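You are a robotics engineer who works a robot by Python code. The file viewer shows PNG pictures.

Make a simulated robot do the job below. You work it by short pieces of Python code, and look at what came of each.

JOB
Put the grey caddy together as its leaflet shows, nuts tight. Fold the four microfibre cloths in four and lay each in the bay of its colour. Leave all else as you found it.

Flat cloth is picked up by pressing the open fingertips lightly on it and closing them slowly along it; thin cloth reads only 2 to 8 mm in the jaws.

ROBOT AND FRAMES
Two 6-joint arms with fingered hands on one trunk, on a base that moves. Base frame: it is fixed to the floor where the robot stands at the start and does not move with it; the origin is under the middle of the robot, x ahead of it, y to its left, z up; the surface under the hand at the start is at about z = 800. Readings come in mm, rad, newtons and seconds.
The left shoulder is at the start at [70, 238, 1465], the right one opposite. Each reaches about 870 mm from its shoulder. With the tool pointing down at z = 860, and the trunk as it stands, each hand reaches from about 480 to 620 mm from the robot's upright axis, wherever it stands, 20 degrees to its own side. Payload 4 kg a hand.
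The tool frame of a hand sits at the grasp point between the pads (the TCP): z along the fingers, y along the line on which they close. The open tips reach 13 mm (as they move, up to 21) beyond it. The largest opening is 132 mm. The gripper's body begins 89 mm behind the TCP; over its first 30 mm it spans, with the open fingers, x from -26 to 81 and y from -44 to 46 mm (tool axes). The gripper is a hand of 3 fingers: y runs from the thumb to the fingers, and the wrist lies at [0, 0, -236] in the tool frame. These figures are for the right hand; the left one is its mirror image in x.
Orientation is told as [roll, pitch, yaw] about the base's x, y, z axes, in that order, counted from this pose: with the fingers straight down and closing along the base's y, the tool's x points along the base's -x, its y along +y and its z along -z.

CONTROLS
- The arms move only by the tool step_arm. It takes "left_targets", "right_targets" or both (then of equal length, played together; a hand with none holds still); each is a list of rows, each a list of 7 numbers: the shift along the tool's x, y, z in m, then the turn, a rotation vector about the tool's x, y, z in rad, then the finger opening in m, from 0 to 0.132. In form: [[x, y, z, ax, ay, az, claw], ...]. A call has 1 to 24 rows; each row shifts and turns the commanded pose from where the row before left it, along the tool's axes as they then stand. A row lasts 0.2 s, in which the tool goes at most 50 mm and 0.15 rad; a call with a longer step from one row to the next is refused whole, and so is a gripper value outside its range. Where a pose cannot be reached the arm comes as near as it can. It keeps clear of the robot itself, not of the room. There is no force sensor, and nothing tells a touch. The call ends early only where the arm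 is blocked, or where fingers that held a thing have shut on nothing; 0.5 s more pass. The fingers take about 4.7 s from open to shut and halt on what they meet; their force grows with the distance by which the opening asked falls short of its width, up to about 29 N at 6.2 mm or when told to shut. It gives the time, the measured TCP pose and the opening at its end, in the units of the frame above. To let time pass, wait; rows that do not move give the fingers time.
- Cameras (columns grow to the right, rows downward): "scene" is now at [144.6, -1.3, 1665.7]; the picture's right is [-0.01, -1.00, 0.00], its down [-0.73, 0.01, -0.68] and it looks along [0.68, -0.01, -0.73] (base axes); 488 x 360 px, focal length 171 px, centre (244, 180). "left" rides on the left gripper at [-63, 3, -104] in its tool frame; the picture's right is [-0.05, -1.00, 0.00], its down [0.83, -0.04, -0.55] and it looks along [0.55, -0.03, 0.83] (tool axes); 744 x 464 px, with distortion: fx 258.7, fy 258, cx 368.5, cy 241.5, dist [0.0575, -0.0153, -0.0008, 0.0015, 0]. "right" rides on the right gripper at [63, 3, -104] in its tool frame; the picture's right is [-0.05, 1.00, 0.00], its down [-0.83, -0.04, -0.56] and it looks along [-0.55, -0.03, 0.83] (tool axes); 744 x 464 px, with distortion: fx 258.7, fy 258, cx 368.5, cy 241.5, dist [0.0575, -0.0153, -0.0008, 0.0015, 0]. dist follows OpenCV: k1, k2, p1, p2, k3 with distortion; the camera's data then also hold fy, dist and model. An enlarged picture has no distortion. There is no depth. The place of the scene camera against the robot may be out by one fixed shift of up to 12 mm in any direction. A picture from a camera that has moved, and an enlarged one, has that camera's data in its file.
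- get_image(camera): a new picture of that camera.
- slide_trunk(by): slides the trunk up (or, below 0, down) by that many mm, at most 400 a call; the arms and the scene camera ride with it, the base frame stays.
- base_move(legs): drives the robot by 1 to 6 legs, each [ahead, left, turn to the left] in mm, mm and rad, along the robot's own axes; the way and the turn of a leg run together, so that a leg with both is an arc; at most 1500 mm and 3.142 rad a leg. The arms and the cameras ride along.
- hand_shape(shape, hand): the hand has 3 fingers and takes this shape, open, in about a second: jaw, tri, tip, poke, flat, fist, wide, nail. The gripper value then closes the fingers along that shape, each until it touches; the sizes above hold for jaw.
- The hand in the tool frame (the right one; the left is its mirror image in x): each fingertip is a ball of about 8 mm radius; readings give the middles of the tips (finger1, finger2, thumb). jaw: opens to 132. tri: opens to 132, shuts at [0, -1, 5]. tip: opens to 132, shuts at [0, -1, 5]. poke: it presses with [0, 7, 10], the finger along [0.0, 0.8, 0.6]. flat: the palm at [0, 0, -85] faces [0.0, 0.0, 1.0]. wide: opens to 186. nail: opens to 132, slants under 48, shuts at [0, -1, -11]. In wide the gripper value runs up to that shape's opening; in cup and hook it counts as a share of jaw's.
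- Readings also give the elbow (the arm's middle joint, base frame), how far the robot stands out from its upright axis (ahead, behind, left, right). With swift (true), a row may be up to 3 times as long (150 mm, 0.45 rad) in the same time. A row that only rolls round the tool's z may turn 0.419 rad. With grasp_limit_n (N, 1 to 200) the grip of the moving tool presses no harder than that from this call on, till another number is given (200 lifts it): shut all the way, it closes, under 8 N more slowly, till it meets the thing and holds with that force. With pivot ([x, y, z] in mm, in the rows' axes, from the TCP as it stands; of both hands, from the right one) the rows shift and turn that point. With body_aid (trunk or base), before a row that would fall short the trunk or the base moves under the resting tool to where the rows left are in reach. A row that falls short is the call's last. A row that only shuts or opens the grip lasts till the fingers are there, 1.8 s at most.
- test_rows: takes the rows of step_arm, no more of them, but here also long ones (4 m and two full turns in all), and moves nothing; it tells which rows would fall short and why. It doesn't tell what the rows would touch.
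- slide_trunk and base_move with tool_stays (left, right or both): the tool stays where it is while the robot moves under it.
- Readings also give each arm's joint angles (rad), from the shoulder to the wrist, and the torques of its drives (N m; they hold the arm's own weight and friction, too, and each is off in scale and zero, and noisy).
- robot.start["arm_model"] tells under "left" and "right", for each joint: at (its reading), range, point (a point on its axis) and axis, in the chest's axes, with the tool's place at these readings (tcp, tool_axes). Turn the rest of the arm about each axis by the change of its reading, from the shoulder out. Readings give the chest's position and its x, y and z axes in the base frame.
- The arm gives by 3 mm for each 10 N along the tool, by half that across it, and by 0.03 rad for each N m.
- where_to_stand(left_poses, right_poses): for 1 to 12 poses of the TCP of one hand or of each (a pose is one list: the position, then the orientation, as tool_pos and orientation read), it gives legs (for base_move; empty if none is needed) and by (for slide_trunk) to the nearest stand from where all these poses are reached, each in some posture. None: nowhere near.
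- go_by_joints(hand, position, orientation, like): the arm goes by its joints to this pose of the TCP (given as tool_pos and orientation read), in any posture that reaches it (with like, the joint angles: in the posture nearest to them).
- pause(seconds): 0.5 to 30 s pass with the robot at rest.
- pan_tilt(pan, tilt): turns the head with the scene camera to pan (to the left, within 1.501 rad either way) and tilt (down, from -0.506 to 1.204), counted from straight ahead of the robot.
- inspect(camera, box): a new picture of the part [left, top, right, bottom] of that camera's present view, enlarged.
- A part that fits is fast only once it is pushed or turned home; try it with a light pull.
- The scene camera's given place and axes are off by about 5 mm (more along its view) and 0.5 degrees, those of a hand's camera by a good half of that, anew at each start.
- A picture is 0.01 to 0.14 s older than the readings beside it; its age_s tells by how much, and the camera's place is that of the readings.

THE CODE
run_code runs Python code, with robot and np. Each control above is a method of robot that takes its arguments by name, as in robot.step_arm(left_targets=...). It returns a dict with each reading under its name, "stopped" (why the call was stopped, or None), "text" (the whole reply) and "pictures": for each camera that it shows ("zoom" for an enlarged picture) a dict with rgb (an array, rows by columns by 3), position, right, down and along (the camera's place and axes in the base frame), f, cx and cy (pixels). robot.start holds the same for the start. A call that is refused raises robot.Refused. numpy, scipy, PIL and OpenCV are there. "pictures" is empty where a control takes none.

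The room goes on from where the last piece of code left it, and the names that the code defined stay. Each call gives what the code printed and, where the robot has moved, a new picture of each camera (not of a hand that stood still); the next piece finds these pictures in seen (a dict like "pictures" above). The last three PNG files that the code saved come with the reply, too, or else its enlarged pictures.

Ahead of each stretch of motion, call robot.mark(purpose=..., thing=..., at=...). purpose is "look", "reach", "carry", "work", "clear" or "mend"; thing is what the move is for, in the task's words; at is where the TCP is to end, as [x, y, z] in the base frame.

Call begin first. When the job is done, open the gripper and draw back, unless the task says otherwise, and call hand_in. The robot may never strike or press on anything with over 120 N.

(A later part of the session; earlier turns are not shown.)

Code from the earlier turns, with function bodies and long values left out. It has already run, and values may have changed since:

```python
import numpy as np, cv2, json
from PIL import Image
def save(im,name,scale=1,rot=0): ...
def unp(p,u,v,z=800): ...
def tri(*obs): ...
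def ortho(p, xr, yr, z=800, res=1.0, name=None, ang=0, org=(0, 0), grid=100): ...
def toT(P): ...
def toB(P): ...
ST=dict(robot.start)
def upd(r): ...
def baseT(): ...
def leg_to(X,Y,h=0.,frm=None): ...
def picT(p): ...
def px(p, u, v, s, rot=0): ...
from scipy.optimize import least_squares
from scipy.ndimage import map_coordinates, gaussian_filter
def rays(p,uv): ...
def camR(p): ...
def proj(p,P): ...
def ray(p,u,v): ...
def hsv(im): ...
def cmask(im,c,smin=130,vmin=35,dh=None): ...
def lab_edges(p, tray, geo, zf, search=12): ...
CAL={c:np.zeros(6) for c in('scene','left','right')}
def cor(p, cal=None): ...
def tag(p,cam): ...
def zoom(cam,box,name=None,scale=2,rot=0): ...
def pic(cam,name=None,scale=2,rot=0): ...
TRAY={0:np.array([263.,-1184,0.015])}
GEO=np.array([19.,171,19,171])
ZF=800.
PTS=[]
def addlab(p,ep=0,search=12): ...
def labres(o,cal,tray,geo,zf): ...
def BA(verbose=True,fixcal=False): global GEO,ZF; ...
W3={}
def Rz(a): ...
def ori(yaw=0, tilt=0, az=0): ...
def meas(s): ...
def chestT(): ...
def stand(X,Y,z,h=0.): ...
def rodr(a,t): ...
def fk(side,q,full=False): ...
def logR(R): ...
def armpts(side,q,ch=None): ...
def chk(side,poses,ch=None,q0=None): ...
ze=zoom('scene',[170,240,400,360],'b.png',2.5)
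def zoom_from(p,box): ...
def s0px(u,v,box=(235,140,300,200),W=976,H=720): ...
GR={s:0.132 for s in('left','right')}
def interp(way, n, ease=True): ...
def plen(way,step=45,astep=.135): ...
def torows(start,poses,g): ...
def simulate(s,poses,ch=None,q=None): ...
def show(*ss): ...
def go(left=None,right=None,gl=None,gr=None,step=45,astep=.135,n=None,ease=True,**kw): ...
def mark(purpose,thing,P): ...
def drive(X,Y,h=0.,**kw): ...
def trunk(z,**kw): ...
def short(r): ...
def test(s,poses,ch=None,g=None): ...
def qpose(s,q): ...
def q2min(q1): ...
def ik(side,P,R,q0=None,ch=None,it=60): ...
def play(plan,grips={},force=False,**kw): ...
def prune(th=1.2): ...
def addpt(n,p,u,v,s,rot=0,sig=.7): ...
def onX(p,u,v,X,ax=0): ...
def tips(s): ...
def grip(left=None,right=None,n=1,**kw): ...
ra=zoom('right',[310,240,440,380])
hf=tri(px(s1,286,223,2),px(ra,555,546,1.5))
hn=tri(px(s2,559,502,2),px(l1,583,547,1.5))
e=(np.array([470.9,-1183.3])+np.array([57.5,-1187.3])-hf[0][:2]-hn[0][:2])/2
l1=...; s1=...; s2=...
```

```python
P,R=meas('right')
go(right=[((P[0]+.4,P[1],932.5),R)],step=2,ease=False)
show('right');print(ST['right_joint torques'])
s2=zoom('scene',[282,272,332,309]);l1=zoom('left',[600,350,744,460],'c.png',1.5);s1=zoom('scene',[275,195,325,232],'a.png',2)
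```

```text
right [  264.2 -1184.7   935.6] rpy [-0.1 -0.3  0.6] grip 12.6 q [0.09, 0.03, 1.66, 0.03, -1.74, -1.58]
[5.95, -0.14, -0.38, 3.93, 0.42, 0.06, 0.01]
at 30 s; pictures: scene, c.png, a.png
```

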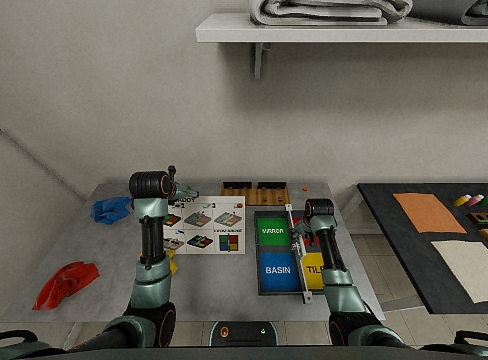

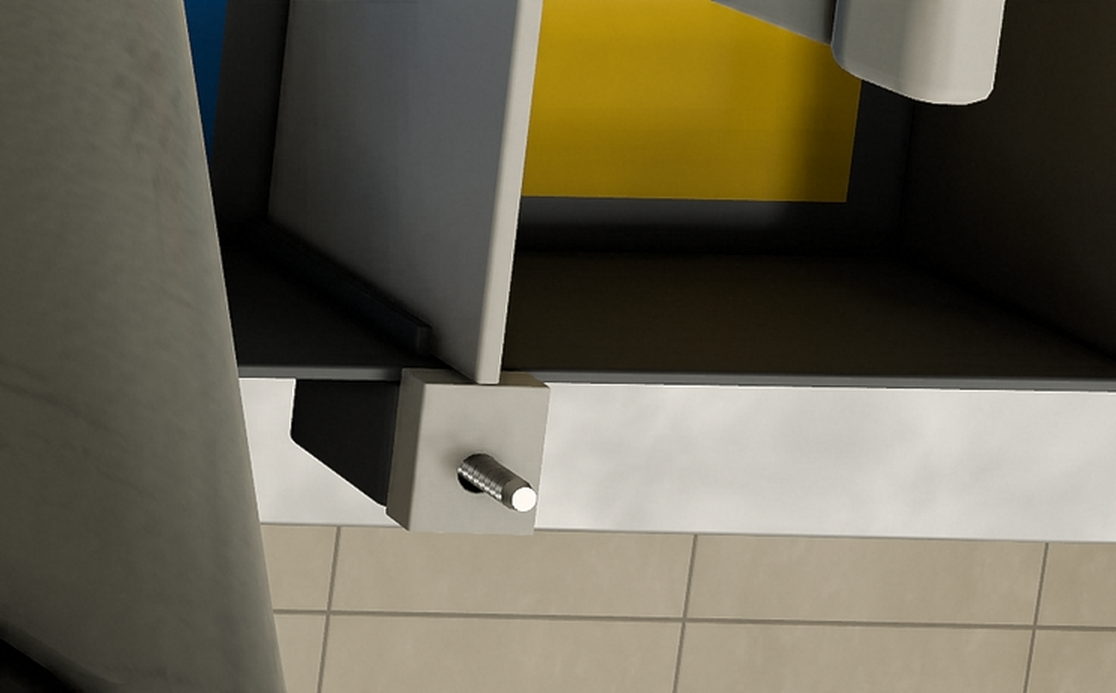

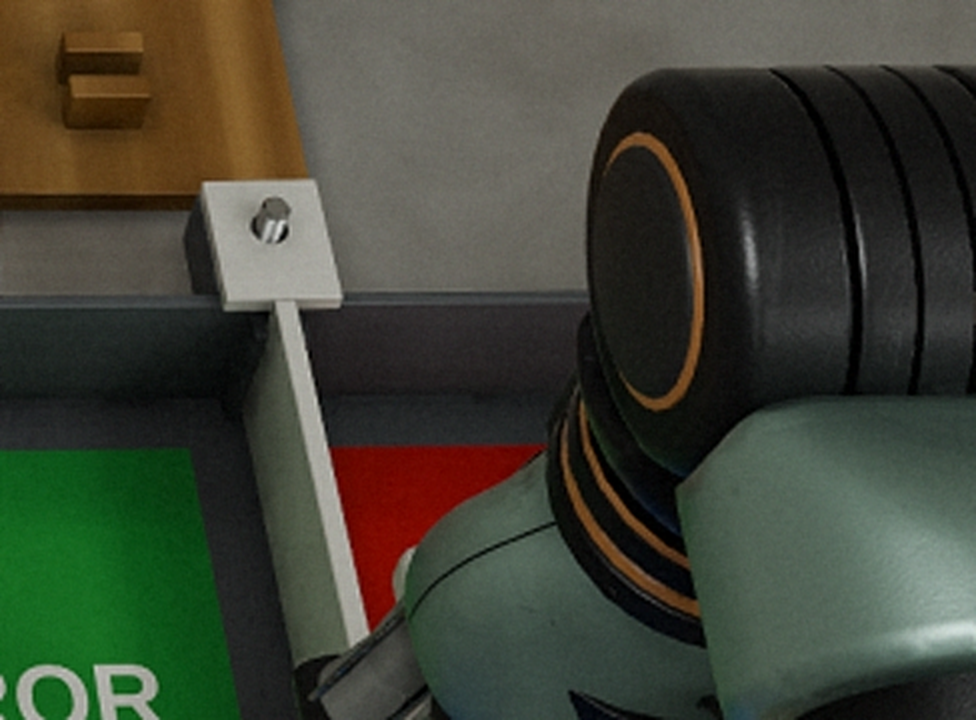

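```python
ze=cor(ze);print('wall foot',unp(*px(ze,900,172,2.5),z=0),'baseboard top',onX(*px(ze,900,152,2.5),705))
C=(-45,-1060,np.radians(22));chC=stand(C[0],C[1],1345,C[2])
q=chk('right',[((638,-1327,900),ori(0)),((638,-1327,814),ori(0)),((560,-1260,905),ori(45)),((471,-1183.5,900),ori(95)),((471,-1183.5,874),ori(95)),((471,-1183.5,874),ori(-60)),((471,-1183.5,874),ori(-225))],chC)
def rel(P,R,frm,z=None):
    # pose wanted at stand frm=(X,Y,h) with chest height z -> pose to take now
    b=baseT();M=Rz(b[2]-frm[2]);Q=M@(np.array(P,float)-[frm[0],frm[1],0])+[b[0],b[1],0]
    if z is not None: Q[2]+=ST['chest position'][2]-z
    return Q,M@R
print(rel((638,-1327,900),ori(0),C,1345))
P,R=meas('left');chk('left',[(P+[0,0,120],ori(0,42))])
```

```text
wall foot [  699.  -2129.8     0. ] baseboard top [  705.  -2102.4    70.5]
[  638 -1327   900] err 0.0 margin 0.33 [0.54, 0.57, 1.08, 0.48, -1.68, -1.44] elbow [  322. -1353.  1129.]
[  638 -1327   814] err 0.0 margin 0.59 [0.58, 0.48, 0.76, 0.4, -1.42, -1.54] elbow [  330. -1326.  1126.]
[  560 -1260   905] err 0.0 margin 0.18 [0.29, 0.51, 1.54, 0.5, -1.83, -1.99] elbow [  264. -1359.  1085.]
[  471. -1184.   900.] err 0.0 margin 0.04 [0.11, 0.28, 1.86, 0.3, -1.96, -2.76] elbow [  197. -1313.  1042.]
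[  471. -1184.   874.] err 0.0 margin 0.12 [0.09, 0.26, 1.81, 0.27, -1.89, -2.78] elbow [  189. -1310.  1040.]
[  471. -1184.   874.] err 0.0 margin 0.12 [0.09, 0.26, 1.81, 0.27, -1.89, -0.08] elbow [  189. -1310.  1040.]
[  471. -1184.   874.] err 0.0 margin 0.12 [0.09, 0.26, 1.81, 0.27, -1.89, 2.8] elbow [  189. -1310.  1040.]
(array([  350. , -1438.3,  1020. ]), array([[-0.9,  0.4,  0. ],
       [ 0.4,  0.9,  0. ],
       [ 0. ,  0. , -1. ]]))
[ 347. -713. 1250.] err 0.0 margin 0.06 [0.29, -0.11, 2.33, -0.1, -1.88, 1.49] elbow [   5. -735. 1169.]
at 30 s; pictures: none, as the robot has not moved
```

```python
mark('clear','handle divider',(264,-1185,985))
grip(right=48)
P,R=meas('right');Pl,Rl=meas('left')
mark('reach','right nut',(595,-1327,895))
go(right=[(P+[0,0,45],R),(P+[8,-40,72],R),rel((595,-1327,895),ori(0),C,1345)],left=[(Pl+[15,15,115],ori(0,44))],gr=50)
drive(*C);trunk(1345);show()
ra=zoom('right',[270,120,500,330],'a.png',1.5)
```

```text
base [-41.293, -1063.885, 0.38]
left [ 378.  -641.  1126.3] rpy [  0.2 -43.9  21.5] grip 59.2 q [0.28, 0.0, 2.3, 0.0, -1.82, 1.57]
right [  594.6 -1332.8   895.7] rpy [ 0.2 -0.1 -0.1] grip 50.4 q [0.31, 0.64, 1.37, 0.62, -1.72, -1.31]
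at 38 s; pictures: scene, right, left, a.png
```

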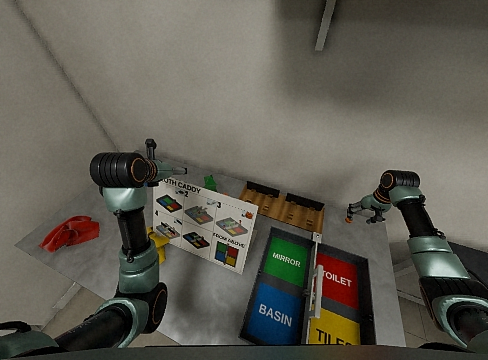

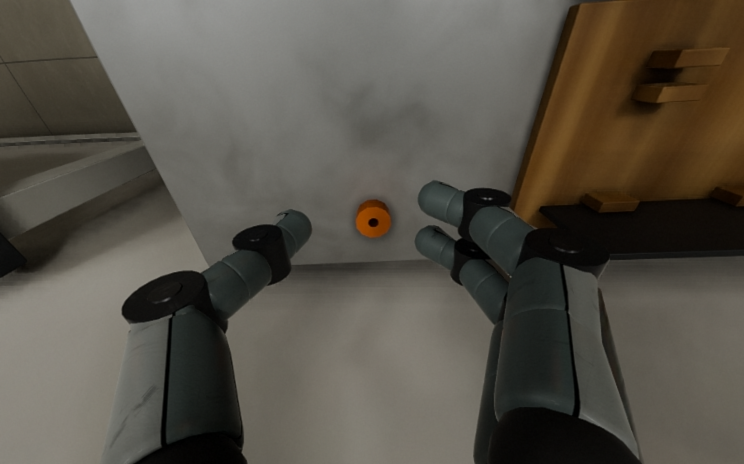

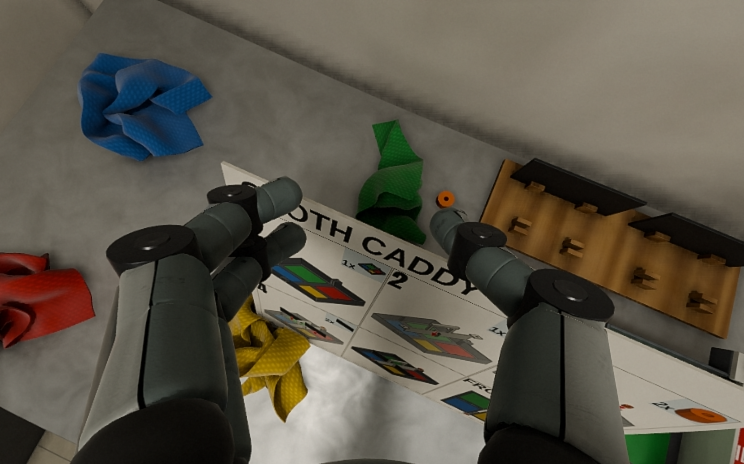

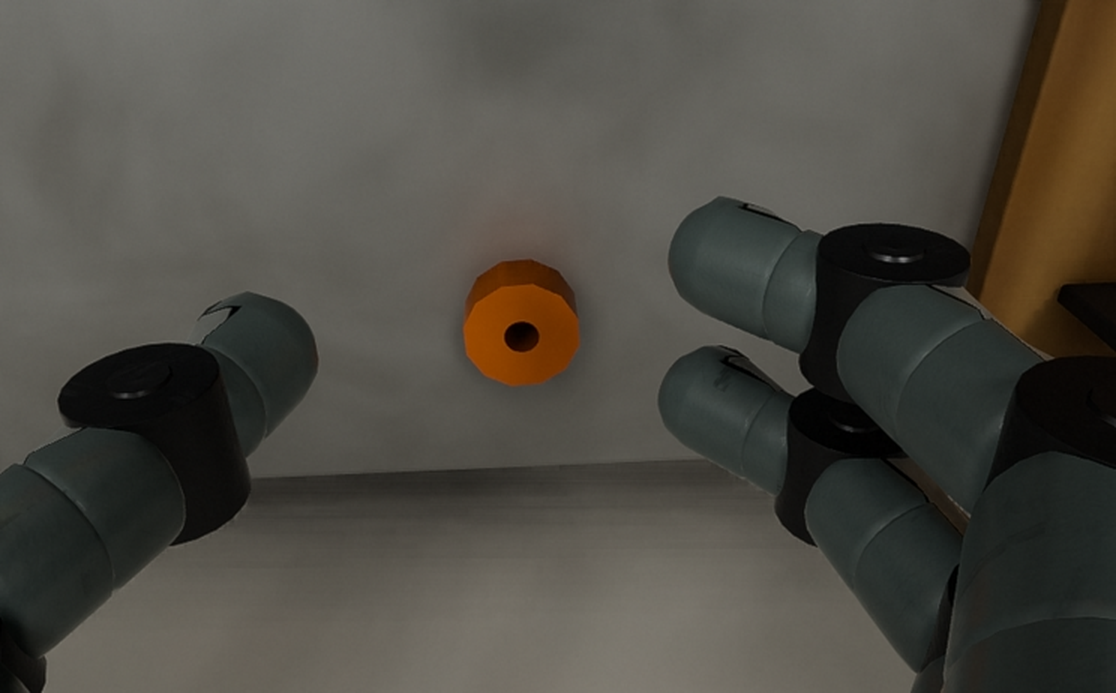

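```python
def nutfit(p,guess,ztop,name=None):
    # top face of the 12-gon: centre, radius, vertex angle
    im=ortho(p,(guess[0]-25,guess[0]+25),(guess[1]-25,guess[1]+25),z=ztop,res=.1,grid=0)
    g=gaussian_filter(im[...,0].astype(float)-im[...,2]*.8,2)
    def edge(x):
        a=x[3]+np.arange(12)*np.pi/6;V=x[:2]+x[2]*np.c_[np.cos(a),np.sin(a)];tot=0
        for i in range(12):
            A,B=V[i],V[(i+1)%12];n=(A+B)/2-x[:2];n/=np.linalg.norm(n);Q=A+np.linspace(.1,.9,8)[:,None]*(B-A)
            f=lambda Q:map_coordinates(g,[(guess[0]+25-Q[:,0])*10,(guess[1]+25-Q[:,1])*10],order=1)
            tot+=np.sqrt(np.maximum(f(Q-.3*n)-f(Q+.3*n),0)).sum()
        return -tot
    from scipy.optimize import minimize
    best=min((minimize(edge,[guess[0],guess[1],14.3,a],method='Nelder-Mead',options=dict(initial_simplex=np.array([guess[0],guess[1],14.3,a])+np.vstack([np.zeros(4),np.diag([.7,.7,.4,.08])]))) for a in(0,.17,.35)),key=lambda r:r.fun).x
    if name:
        a=best[3]+np.arange(12)*np.pi/6
        for v in best[:2]+best[2]*np.c_[np.cos(a),np.sin(a)]: cv2.circle(im,(int((guess[1]+25-v[1])*10),int((guess[0]+25-v[0])*10)),3,(0,255,0),1)
        Image.fromarray(im).save(name)
    return best[:2],round(best[2],2),round(np.degrees(best[3])%30,1)
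addpt('nutR top',ra,521,336,1.5);print(addlab(zoom('scene',[235,215,385,345])));BA(False);ra=cor(ra)
print(W3['nutR top'],unp(*px(ra,521,336,1.5),z=W3['nutR top'][2]),TRAY)
c,r_,a=nutfit(ra,W3['nutR top'],W3['nutR top'][2],'a.png');print(c,r_,a)
o,d=ray(*px(ra,521,260,1.5));print('foot',onX(*px(ra,521,260,1.5),c[0]-r_))
```

```text
114
[  637.9 -1327.6   814.6] [  637.3 -1328.1   814.6] {0: array([  264.8, -1185.4,     0. ])}
[  637.4 -1328.1] 14.48 17.4
foot [  622.9 -1327.3   802. ]
at 38 s; pictures: a.png
```

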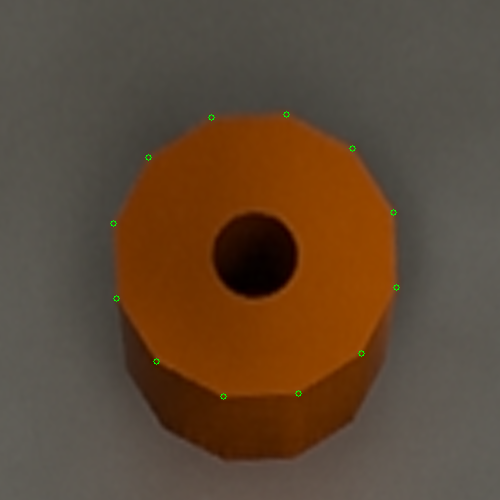

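```python
mark('reach','right nut',(637.5,-1329.3,815))
go(right=[((634,-1329.3,850),ori(2.4)),((637.5,-1329.3,832),ori(2.4)),((637.5,-1329.3,815.3),ori(2.4))],gr=44,step=18)
show('right');print(tips('right'))
P,R=meas('right')
if np.abs(P-[637.5,-1329.3,815.3]).max()<1.8:
    grip(right=0);show('right');print(tips('right'))
    ra=zoom('right',[300,150,440,280],'a.png',1.5)
```

```text
right [  637.2 -1329.6   814.8] rpy [-0.1  0.2  2.2] grip 43.3 q [0.54, 0.49, 0.84, 0.42, -1.45, -1.55]
[[  624.  -1299.7   809.2]
 [  647.8 -1299.1   808.9]
 [  638.8 -1360.7   810.3]]
right [  637.6 -1330.2   814.2] rpy [-0.1  0.2  2.2] grip 0.0 q [0.54, 0.49, 0.84, 0.42, -1.45, -1.55]
[[  626.  -1328.6   810.4]
 [  649.6 -1327.2   811.2]
 [  637.3 -1332.    812.9]]
at 42 s; pictures: scene, right, a.png
```

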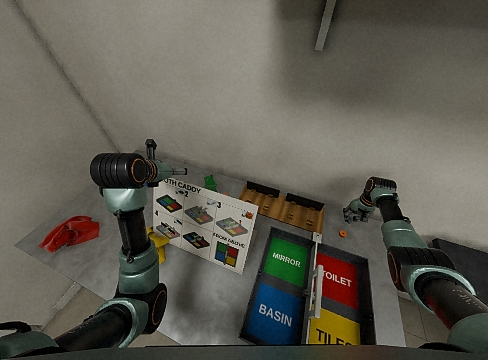

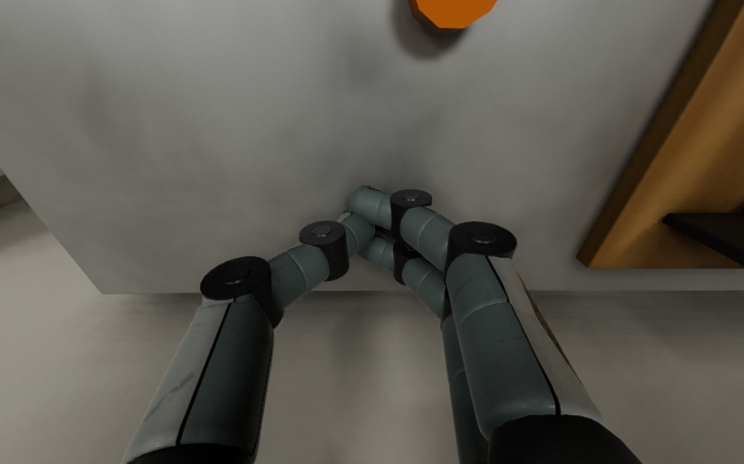

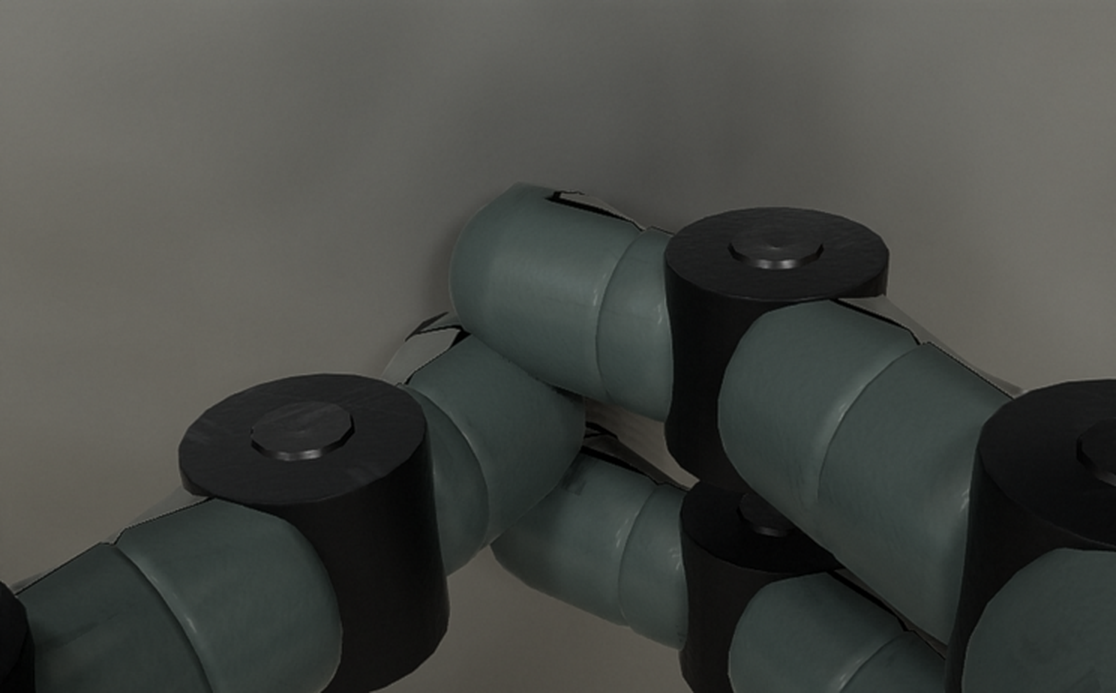

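```python
print(ST['text'][-900:])
sa=zoom('scene',[320,200,390,252],'a.png',2);rb=zoom('right',[380,0,530,70],'b.png',1.5)
```

```text
-38.8, 3.8]]
left_joint angles: [0.278, 0.007, 0.0, 2.304, 0.007, -1.815, 1.574]
left_joint torques: [9.2, 0.34, -0.08, 3.44, -0.09, 0.7, -0.01]
left_elbow: [596.0, -370.0, 1046.0]
right_tool_pos: [1394.4, -539.5, 814.2]
right_orientation: [-0.002, 0.003, 0.583]
right_grip_width: 0.0
right_shape: jaw
right_fingertips: [[11.5, 2.0, 3.8], [-12.2, 2.5, 3.0], [0.3, -1.8, 1.3]]
right_joint angles: [0.541, 0.489, 0.0, 0.84, 0.415, -1.45, -1.552]
right_joint torques: [10.79, 4.86, -0.5, 5.0, 0.0, 0.02, 0.03]
right_elbow: [1130.0, -705.0, 1118.0]
right joints allow a turn about the tool's z of: [4.538, -1.396]
trunk travel left (down, up): [-791.0, 149.0]
robot x, y, heading: [675.7, -663.5, 0.925]
stands out: [580.0, 260.0, 310.0, 550.0]
chest position: [677.9, -661.3, 1345.1]
chest axes: [[0.6037, 0.7972, -0.0026], [-0.7972, 0.6037, 0.0008], [0.0022, 0.0015, 1.0]]
head pan, tilt: [0.0, 0.848]
at 42 s; pictures: a.png, b.png
```

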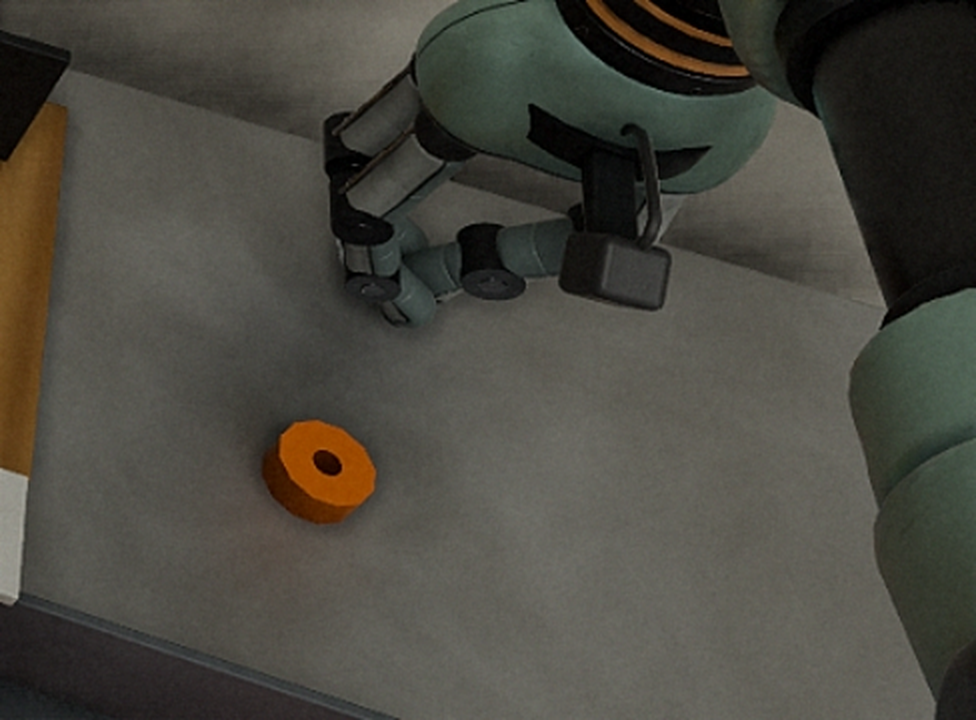

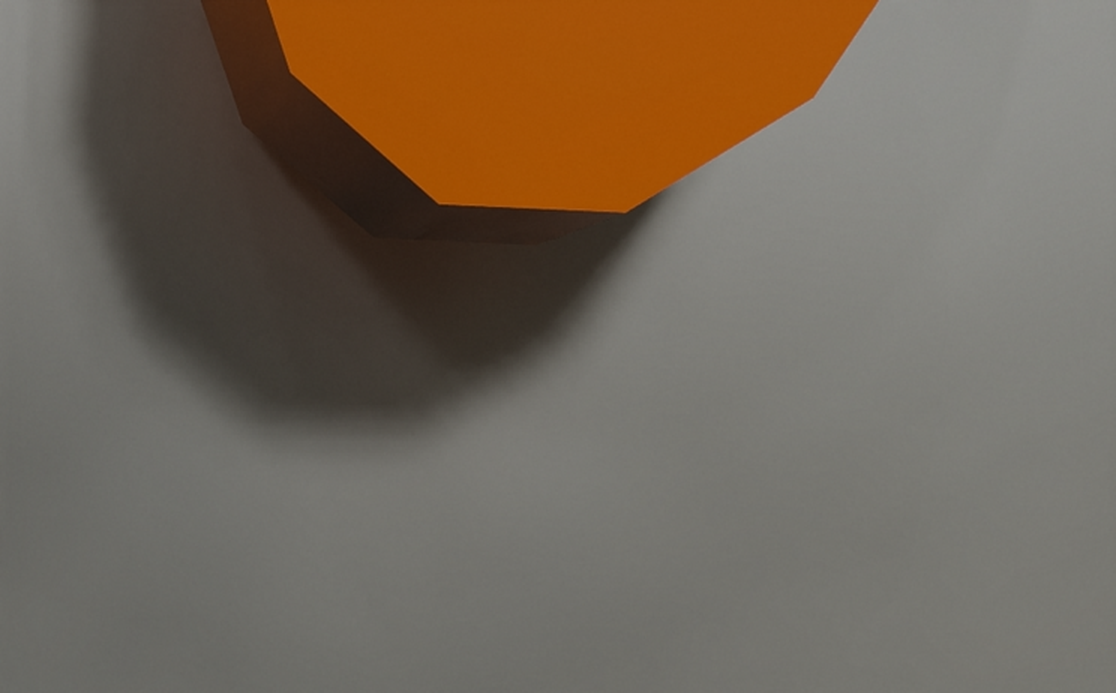

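```python
PTS[:]=[(('nutR0 top' if n=='nutR top' else n),*a) for n,*a in PTS]
g=unp(*px(sa,327,462,2),z=814.6);c,r_,a=nutfit(sa,g,814.6);print(g,c,r_,a)
V=[unp(*px(rb,*uv,1.5),z=814.6)[:2] for uv in[(290,72),(439,204),(627,213),(814,97)]]
s=least_squares(lambda x:np.linalg.norm(np.array(V)-x,axis=1)-14.48,c);print(s.x,[np.degrees(np.arctan2(*(v-s.x)[::-1]))%30 for v in V])
yaw=(a-15+15)%30-15;print(yaw)
NP=np.r_[c,0]-1.2*ori(yaw)[:,1]
mark('mend','right nut',(NP[0],NP[1],850))
go(right=[((637,-1329,835),ori(2)),((NP[0]+15,NP[1]-5,848),ori(yaw)),((NP[0],NP[1],840),ori(yaw))],gr=44,step=16)
show('right')
ra=zoom('right',[300,110,440,240],'a.png',1.5);c,r_,a=nutfit(ra,c,814.6,'b.png');print(c,r_,a)
```

```text
[  553.7 -1299.9   814.6] [  553.5 -1299.8] 14.56 12.6
[  553.7 -1301.2] [np.float64(12.321516774225692), np.float64(12.20814188768999), np.float64(12.17258902210479), np.float64(11.866135296027743)]
-2.4000000000000004
right [  553.  -1300.3   839.9] rpy [ 0.1 -0.3 -2.1] grip 44.5 q [0.18, 0.55, 1.45, 0.54, -1.63, -1.22]
[  553.  -1300.7] 14.42 12.0
at 44 s; pictures: scene, right, a.png, b.png
```

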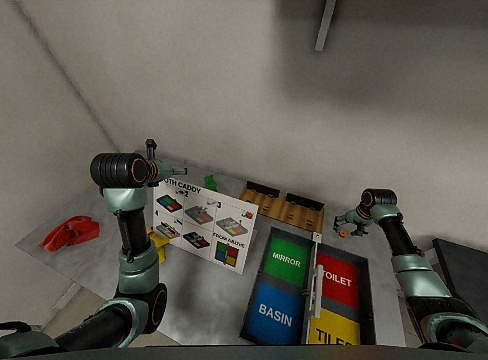

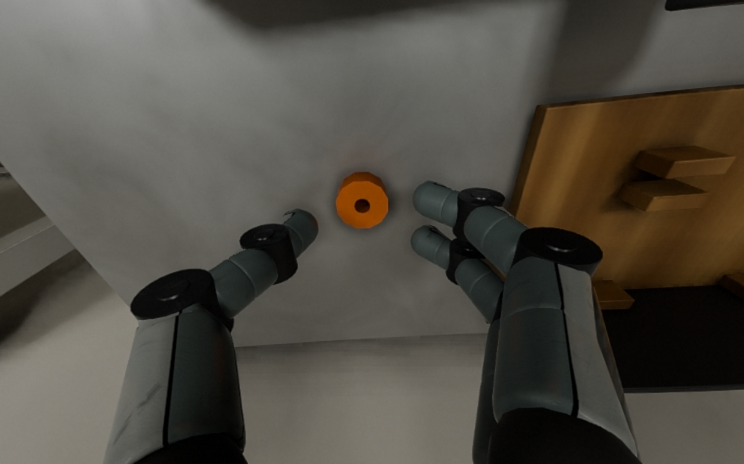

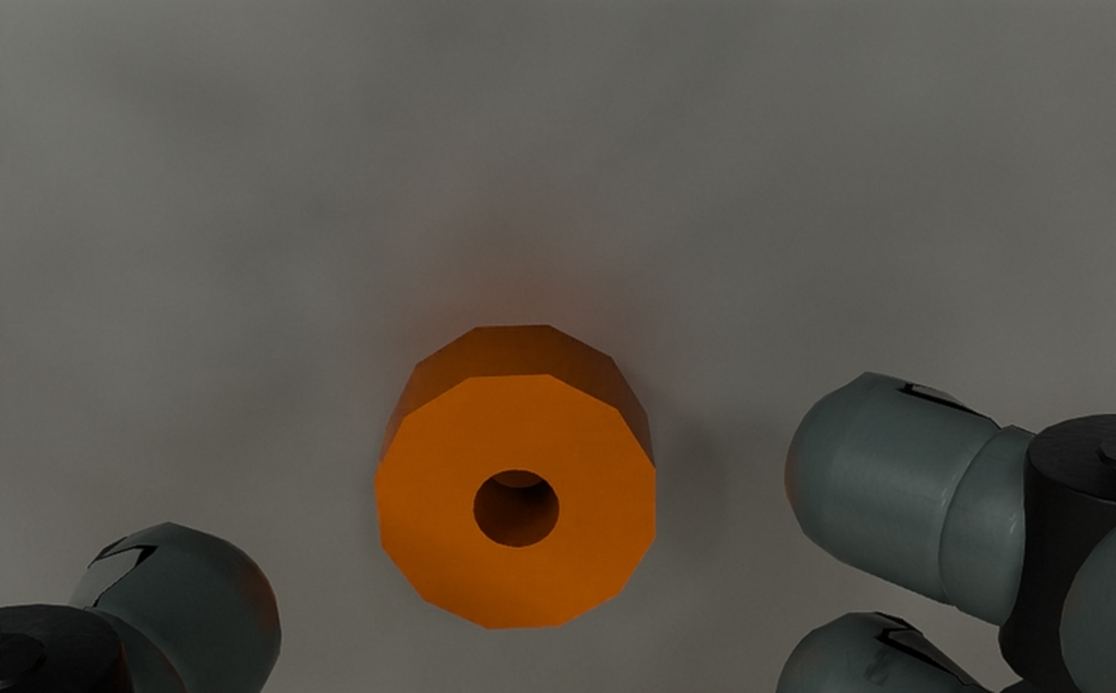

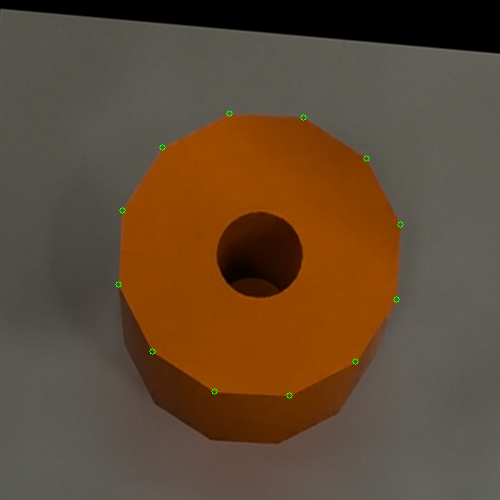

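```python
print('foot',onX(*px(ra,511,325,1.5),c[0]-14.0),'top',onX(*px(ra,508,376,1.5),c[0]-14.0))
NP=np.r_[c,0]-1.2*ori(-3)[:,1]
mark('mend','right nut',(NP[0],NP[1],813))
go(right=[((NP[0],NP[1],812.8),ori(-3))],gr=38,step=10)
show('right');print(tips('right'),ST['right_joint torques'])
grip(right=0,grasp_limit_n=6);show('right');print(tips('right'),ST['t'])
ra=zoom('right',[300,150,440,280],'a.png',1.5)
```

```text
foot [  539.  -1300.1   800.9] top [  539. -1300.   815.]
right [  553.2 -1302.1   814.5] rpy [-0.   0.2 -2.8] grip 37.4 q [0.19, 0.51, 1.36, 0.51, -1.58, -1.25]
[[  542.2 -1274.6   810.3]
 [  566.7 -1276.8   809.9]
 [  551.8 -1330.2   810.4]] [6.77, 5.62, -0.89, 4.85, 0.0, -0.04, 0.05]
right [  553.1 -1302.9   814. ] rpy [-0.1  0.2 -2.8] grip 21.8 q [0.19, 0.51, 1.36, 0.5, -1.58, -1.25]
[[  541.8 -1285.3   809.5]
 [  566.2 -1284.1   809.1]
 [  552.3 -1321.4   810. ]] 46.5
at 46 s; pictures: scene, right, a.png
```

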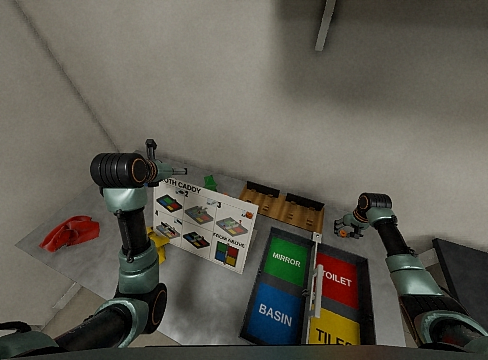

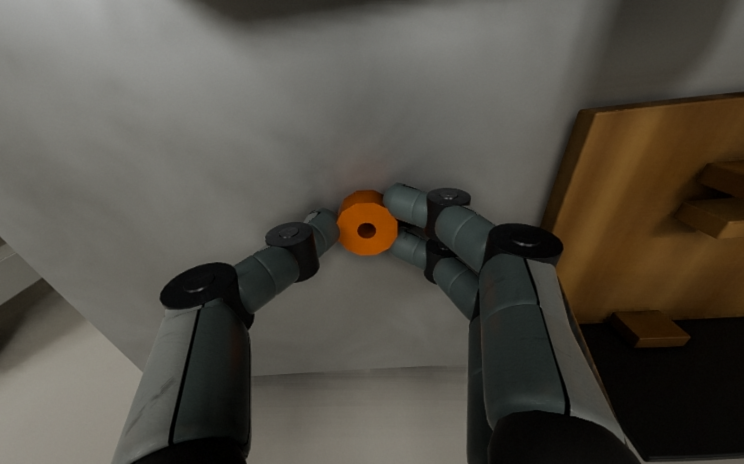

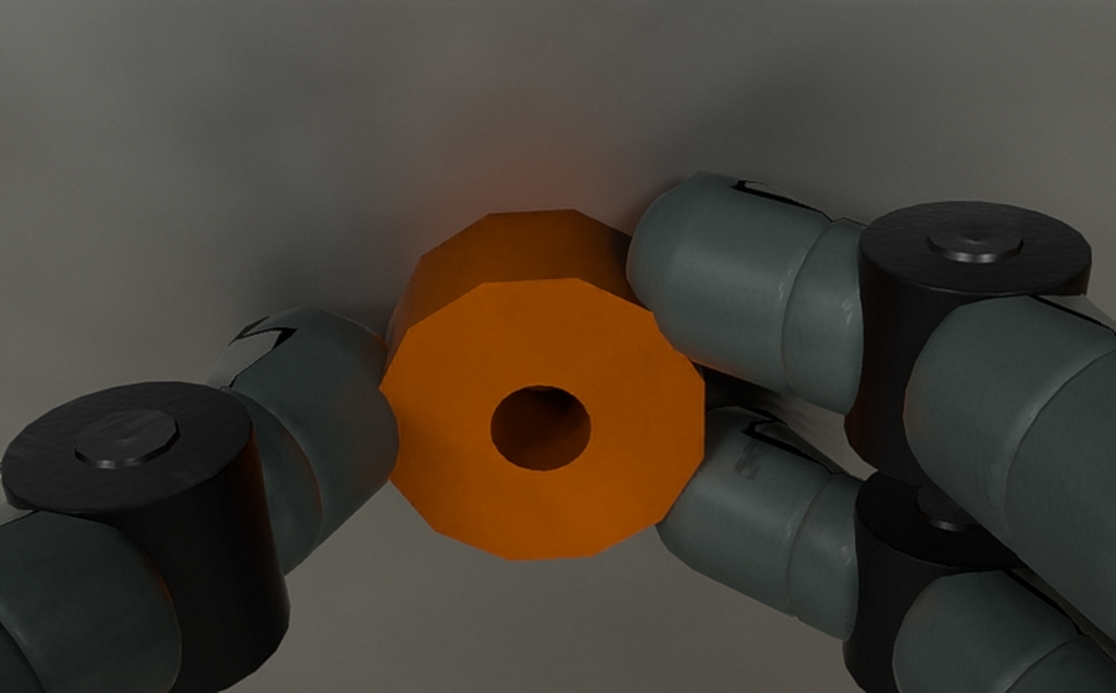

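```python
P,R=meas('right');c0,r0,a0=nutfit(ra,P+[0,1.5,0],814.8);print(c0,r0,a0,R.T@(np.r_[c0,814.8]-P))
NUT=R.T@(np.r_[c0,814.8]-P)
mark('carry','right nut',(471,-1183.5,892))
go(right=[(P+[0,0,24],R)],step=8,ease=False)
show('right')
if ST['right_grip_width']>18:
    S=np.array([471.1,-1183.5,892]);Rt=ori(97);T=S-Rt@NUT
    go(right=[((548,-1295,880),ori(10)),((500,-1228,897),ori(65)),(T,Rt)],step=30,astep=.145)
    show('right')
    ra=zoom('right',[290,130,450,290],'a.png',1.5);sa=zoom('scene',[295,210,345,260],'b.png',2)
```

```text
[  553.  -1300.7] 14.35 12.7 [ 0.2  2.1 -0.8]
right [  553.1 -1302.2   837. ] rpy [-0.1  0.2 -2.8] grip 21.4 q [0.18, 0.54, 1.43, 0.53, -1.64, -1.22]
right [  472.8 -1182.7   892.2] rpy [ 0.2 -0.1 96.8] grip 21.4 q [0.1, 0.25, 1.87, 0.27, -1.95, -2.8]
at 50 s; pictures: scene, right, a.png, b.png
```

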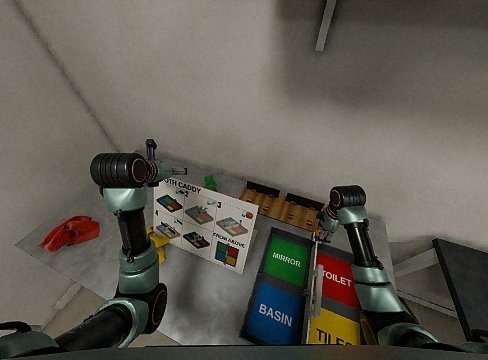

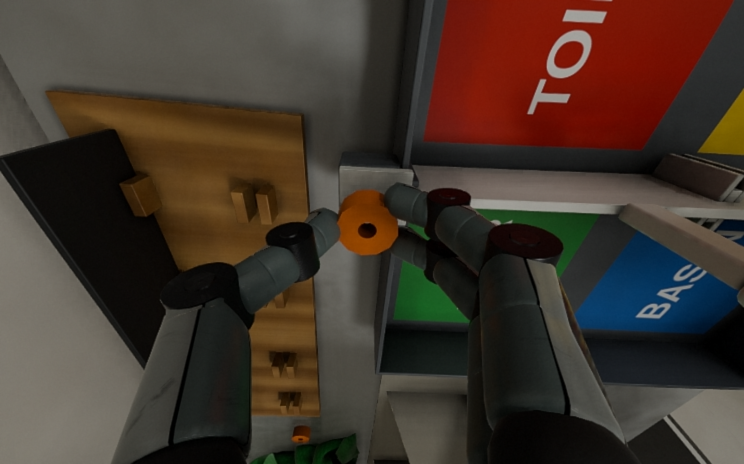

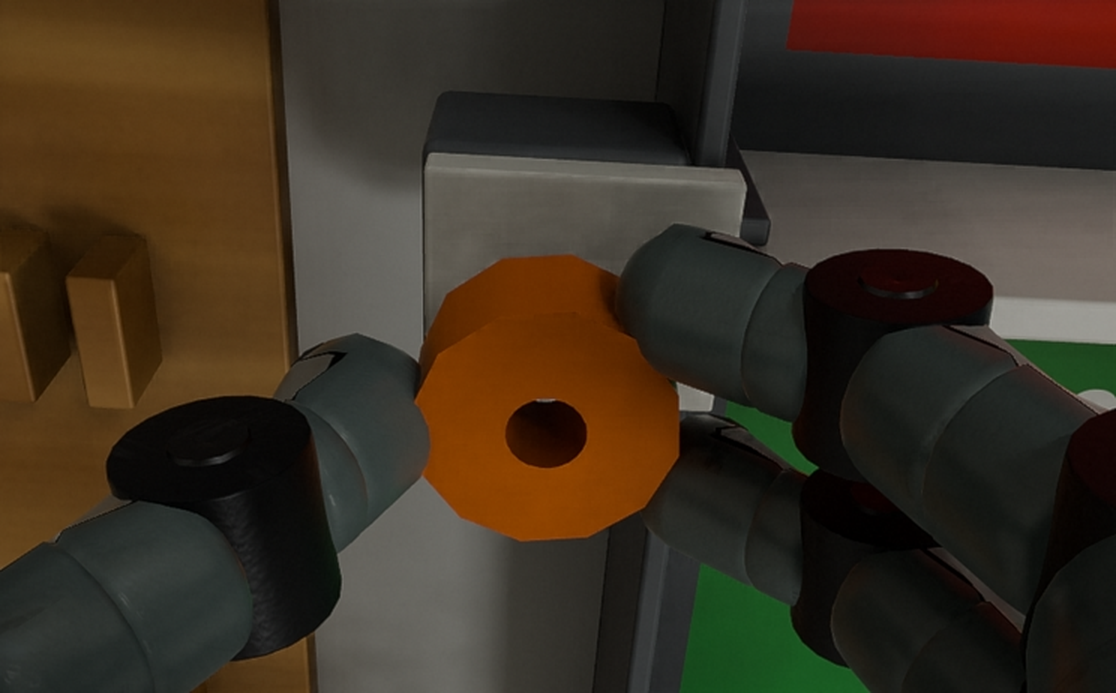

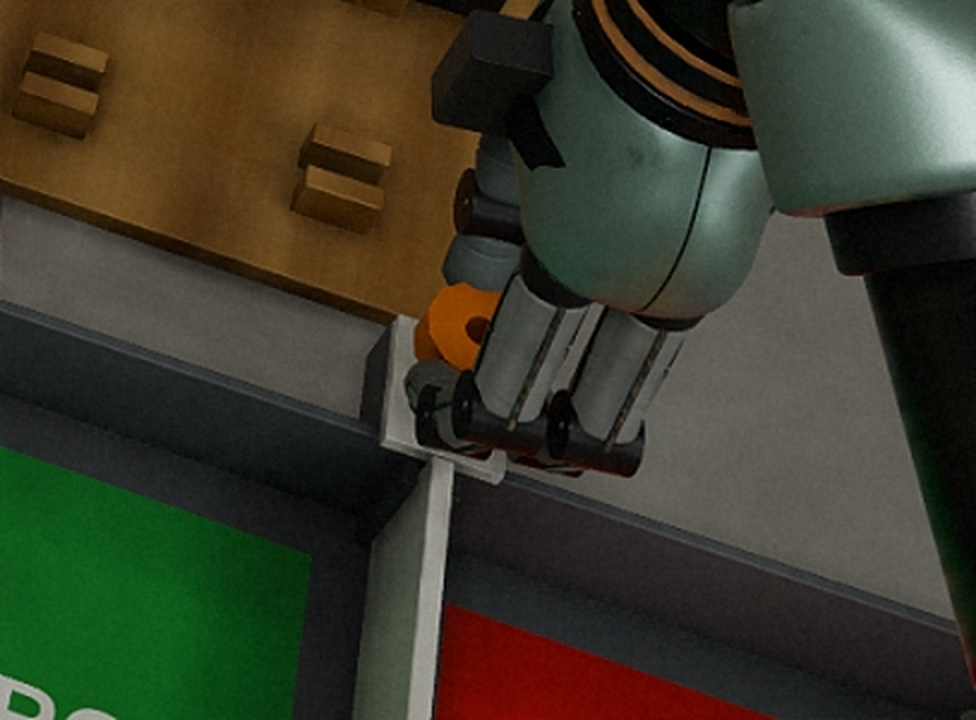

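```python
def trayfit(ps,ep=0,search=8):
    os_=[]
    for p in ps:
        p=cor(p);e=lab_edges(p,TRAY[ep],GEO,ZF,search)
        if len(e): os_.append(dict(p=p['raw'],e=e,r=rays(p,e[:,3:])))
    f=lambda t:np.concatenate([labres(o,CAL,t,GEO,ZF) for o in os_])
    s=least_squares(f,TRAY[ep],x_scale=[1,1,.005],loss='cauchy',f_scale=.4)
    print('trayfit',np.round(s.x,4).tolist(),'n',len(s.fun),'med',round(float(np.median(np.abs(s.fun))),2));return s.x
def trayP(t,x,y,z=0):
    c,s=np.cos(t[2]),np.sin(t[2]);return np.array([t[0]+c*x-s*y,t[1]+s*x+c*y,z])
rl=zoom('right',[390,0,744,340]);t=trayfit([rl])
t0=TRAY[0];print('stud in tray',Rz(-t0[2])@(W3['studFar top']-[t0[0],t0[1],0]),Rz(-t0[2])@(W3['studNear top']-[t0[0],t0[1],0]))
print('stud',trayP(t,206.8,0),trayP(t0,206.8,0))
P,R=meas('right');print('nut',nutfit(ra,P+R@NUT,(P+R@NUT)[2]),P+R@NUT)
e1,e2=unp(*px(ra,427,167,1.5),z=860),unp(*px(ra,746,183,1.5),z=860);print('ear',e1,e2,unp(*px(ra,424,300,1.5),z=860),unp(*px(ra,712,410,1.5),z=860))
print('scene nut',tri(px(sa,479,331,2),px(ra,546,434,1.5)))
```

```text
trayfit [265.1294, -1185.95, 0.0114] n 58 med 0.18
stud in tray [206.5  -0.3 870.6] [-207.5    0.1  870.1]
stud [  471.9 -1183.6     0. ] [  471.6 -1183.3     0. ]
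nut (array([  471. , -1182.6]), np.float64(14.3), np.float64(22.6)) [  470.8 -1183.2   893. ]
ear [  486.4 -1198.9   860. ] [  447.8 -1199.5   860. ] [  486.7 -1181.4   860. ] [  447.2 -1167.6   860. ]
scene nut (array([  471.2, -1181. ,   891.1]), [0.5, 0.5])
at 50 s; pictures: 124_zoom.png
```

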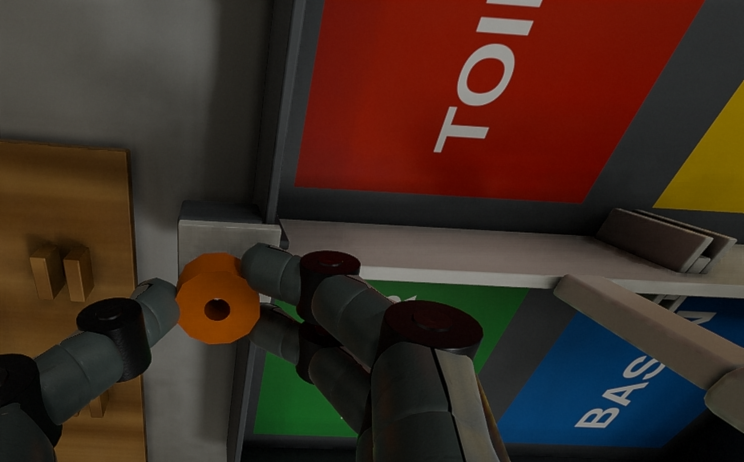

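```python
P,R=meas('right');Rt=ori(97)
T=P+[.7,-1.3,0]
mark('carry','right nut onto the far stud',(T[0],T[1],882))
go(right=[(T+[0,0,-4],Rt),(T+[0,0,-10],Rt)],step=3.5,ease=False)
show('right');print(T+[0,0,-10],ST['right_joint torques'])
ra=zoom('right',[290,130,450,290],'a.png',1.5)
P,R=meas('right');print('nut',nutfit(ra,P+R@NUT,(P+R@NUT)[2]),P+R@NUT)
```

```text
right [  473.8 -1184.3   881.4] rpy [-0.2 -0.3 96.8] grip 21.4 q [0.08, 0.25, 1.85, 0.27, -1.91, -2.81]
[  473.5 -1184.    882.2] [6.61, 2.22, -0.28, 5.19, 0.0, 0.13, 0.01]
nut (array([  471.9, -1184.2]), np.float64(14.29), np.float64(23.2)) [  471.8 -1184.8   882.2]
at 51 s; pictures: scene, right, a.png
```

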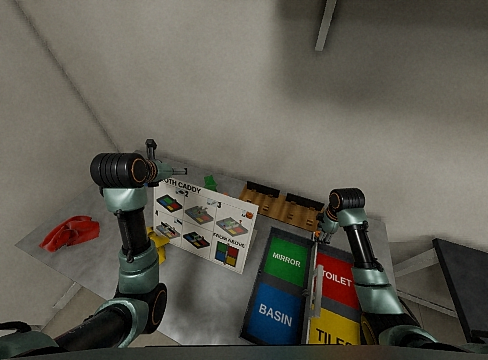

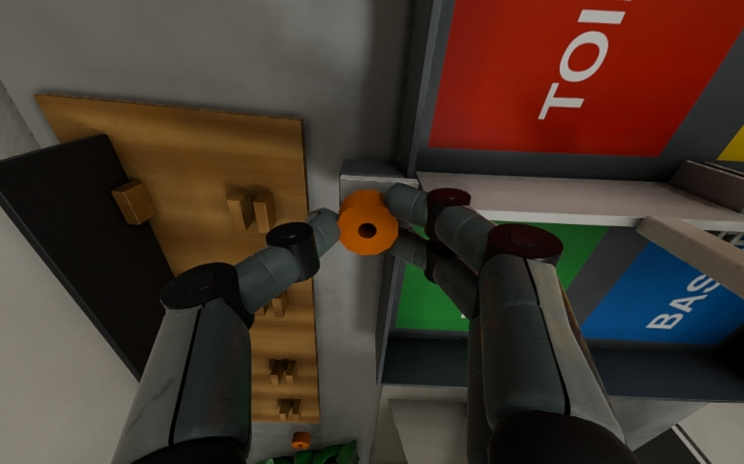

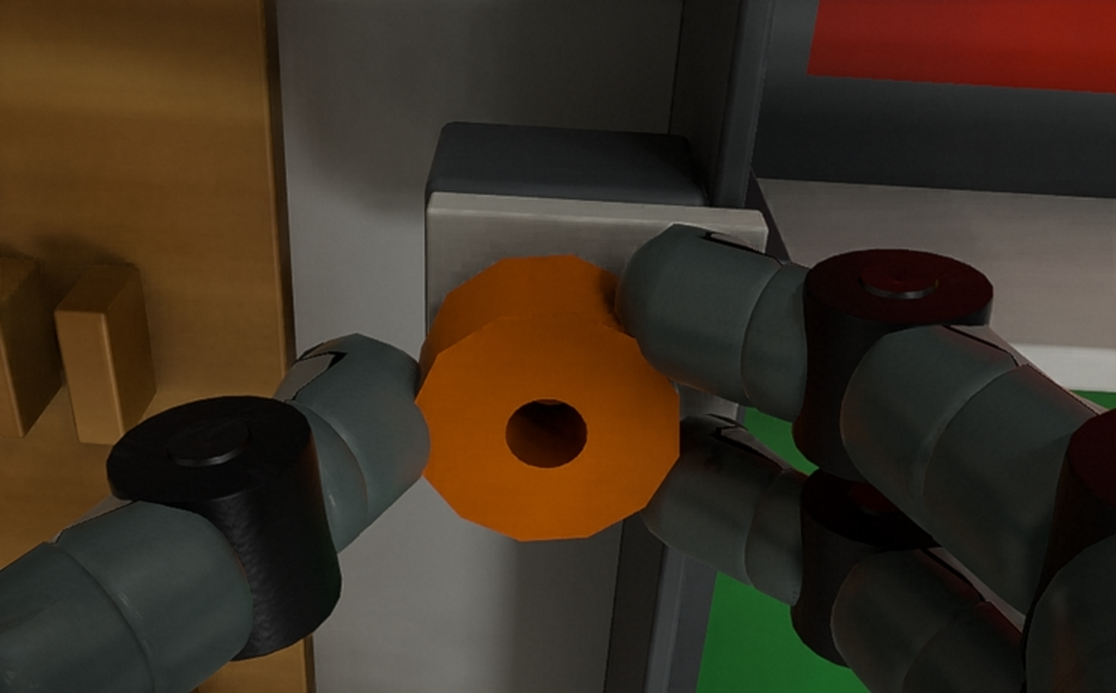

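```python
def rowz(s,dz=0,roll=0,n=1,g=None,**kw):
    if g is not None: GR[s]=g/1000
    r=upd(robot.step_arm(**{s+'_targets':[[0,0,dz/1000/n,0,0,np.radians(roll)/n,GR[s]]]*n},**kw))
    if short(r): print([(k,r[k]) for k in short(r)])
    return r
z0=meas('right')[0][2]
for k in range(3):
    rowz('right',2);P,R=meas('right');print(P,round(z0-2*(k+1)-P[2],1),ST['right_joint torques'],ST['right_grip_width'])
    ra=zoom('right',[290,130,450,290],'a.png',1.5);nf=nutfit(ra,P+R@NUT,(P+R@NUT)[2]);print(nf,R.T@(np.r_[nf[0],(P+R@NUT)[2]]-P))
    if P[2]-(z0-2*(k+1))>.6 or nf[1]>14.42: break
```

```text
[  473.7 -1184.4   880. ] -0.6 [6.8, 2.67, -0.41, 5.28, 0.07, 0.17, 0.03] 21.2
(array([  471.6, -1184.3]), np.float64(14.3), np.float64(23.6)) [-0.3  2.  -0.8]
at 52 s; pictures: scene, a.png
```

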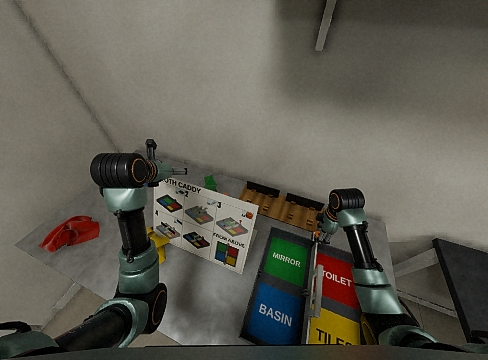

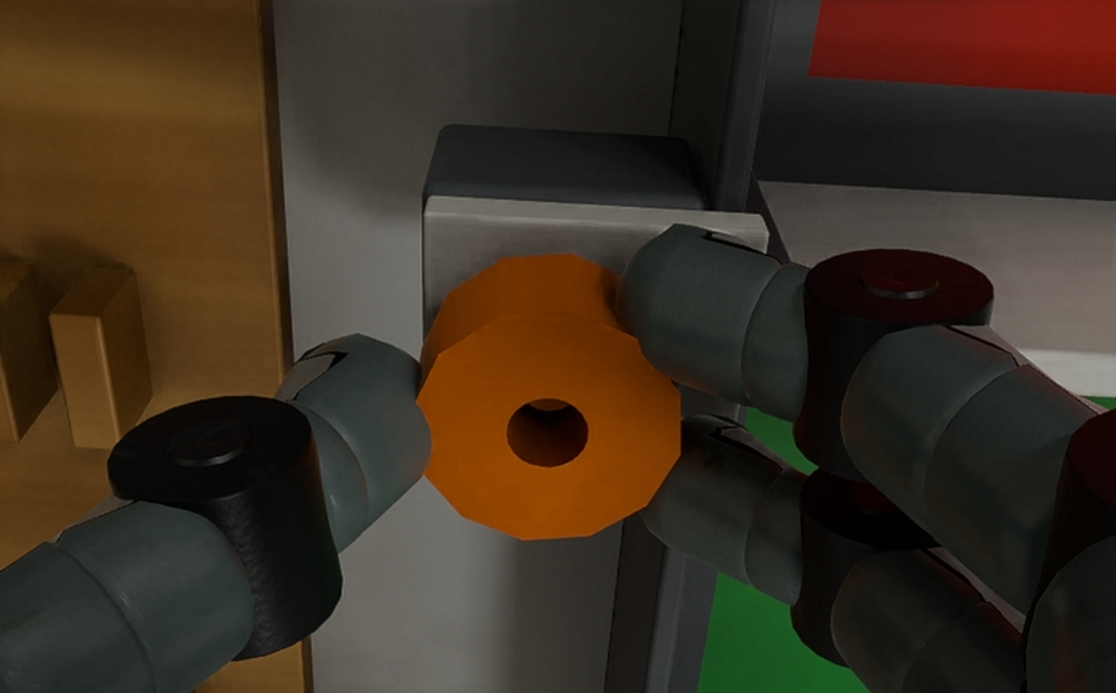

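```python
mark('work','far nut (screw on)',meas('right')[0]-[0,0,3])
PIV=[-.2,2.0,0]
rowz('right',1.2);show('right')
try:
    rowz('right',0,120,6,pivot=PIV)
except robot.Refused as e:
    print(e)
show('right');print(ST['right_joint torques'])
P,R=meas('right');ra=zoom('right',[290,130,450,290],'a.png',1.5);nf=nutfit(ra,P+R@NUT,(P+R@NUT)[2]);print(nf,R.T@(np.r_[nf[0],(P+R@NUT)[2]]-P))
```

```text
right [  473.8 -1184.2   878.7] rpy [-0.2 -0.2 96.7] grip 21.2 q [0.08, 0.25, 1.84, 0.27, -1.91, -2.81]
right [  471.  -1185.8   878.2] rpy [  0.1  -0.6 -23.1] grip 21.0 q [0.07, 0.25, 1.85, 0.25, -1.9, -0.72]
[7.02, 2.17, -0.52, 5.42, 0.31, 0.27, -0.01]
(array([  471.1, -1183.4]), np.float64(14.35), np.float64(24.7)) [ 0.8  2.2 -0.8]
at 54 s; pictures: scene, right, a.png
```

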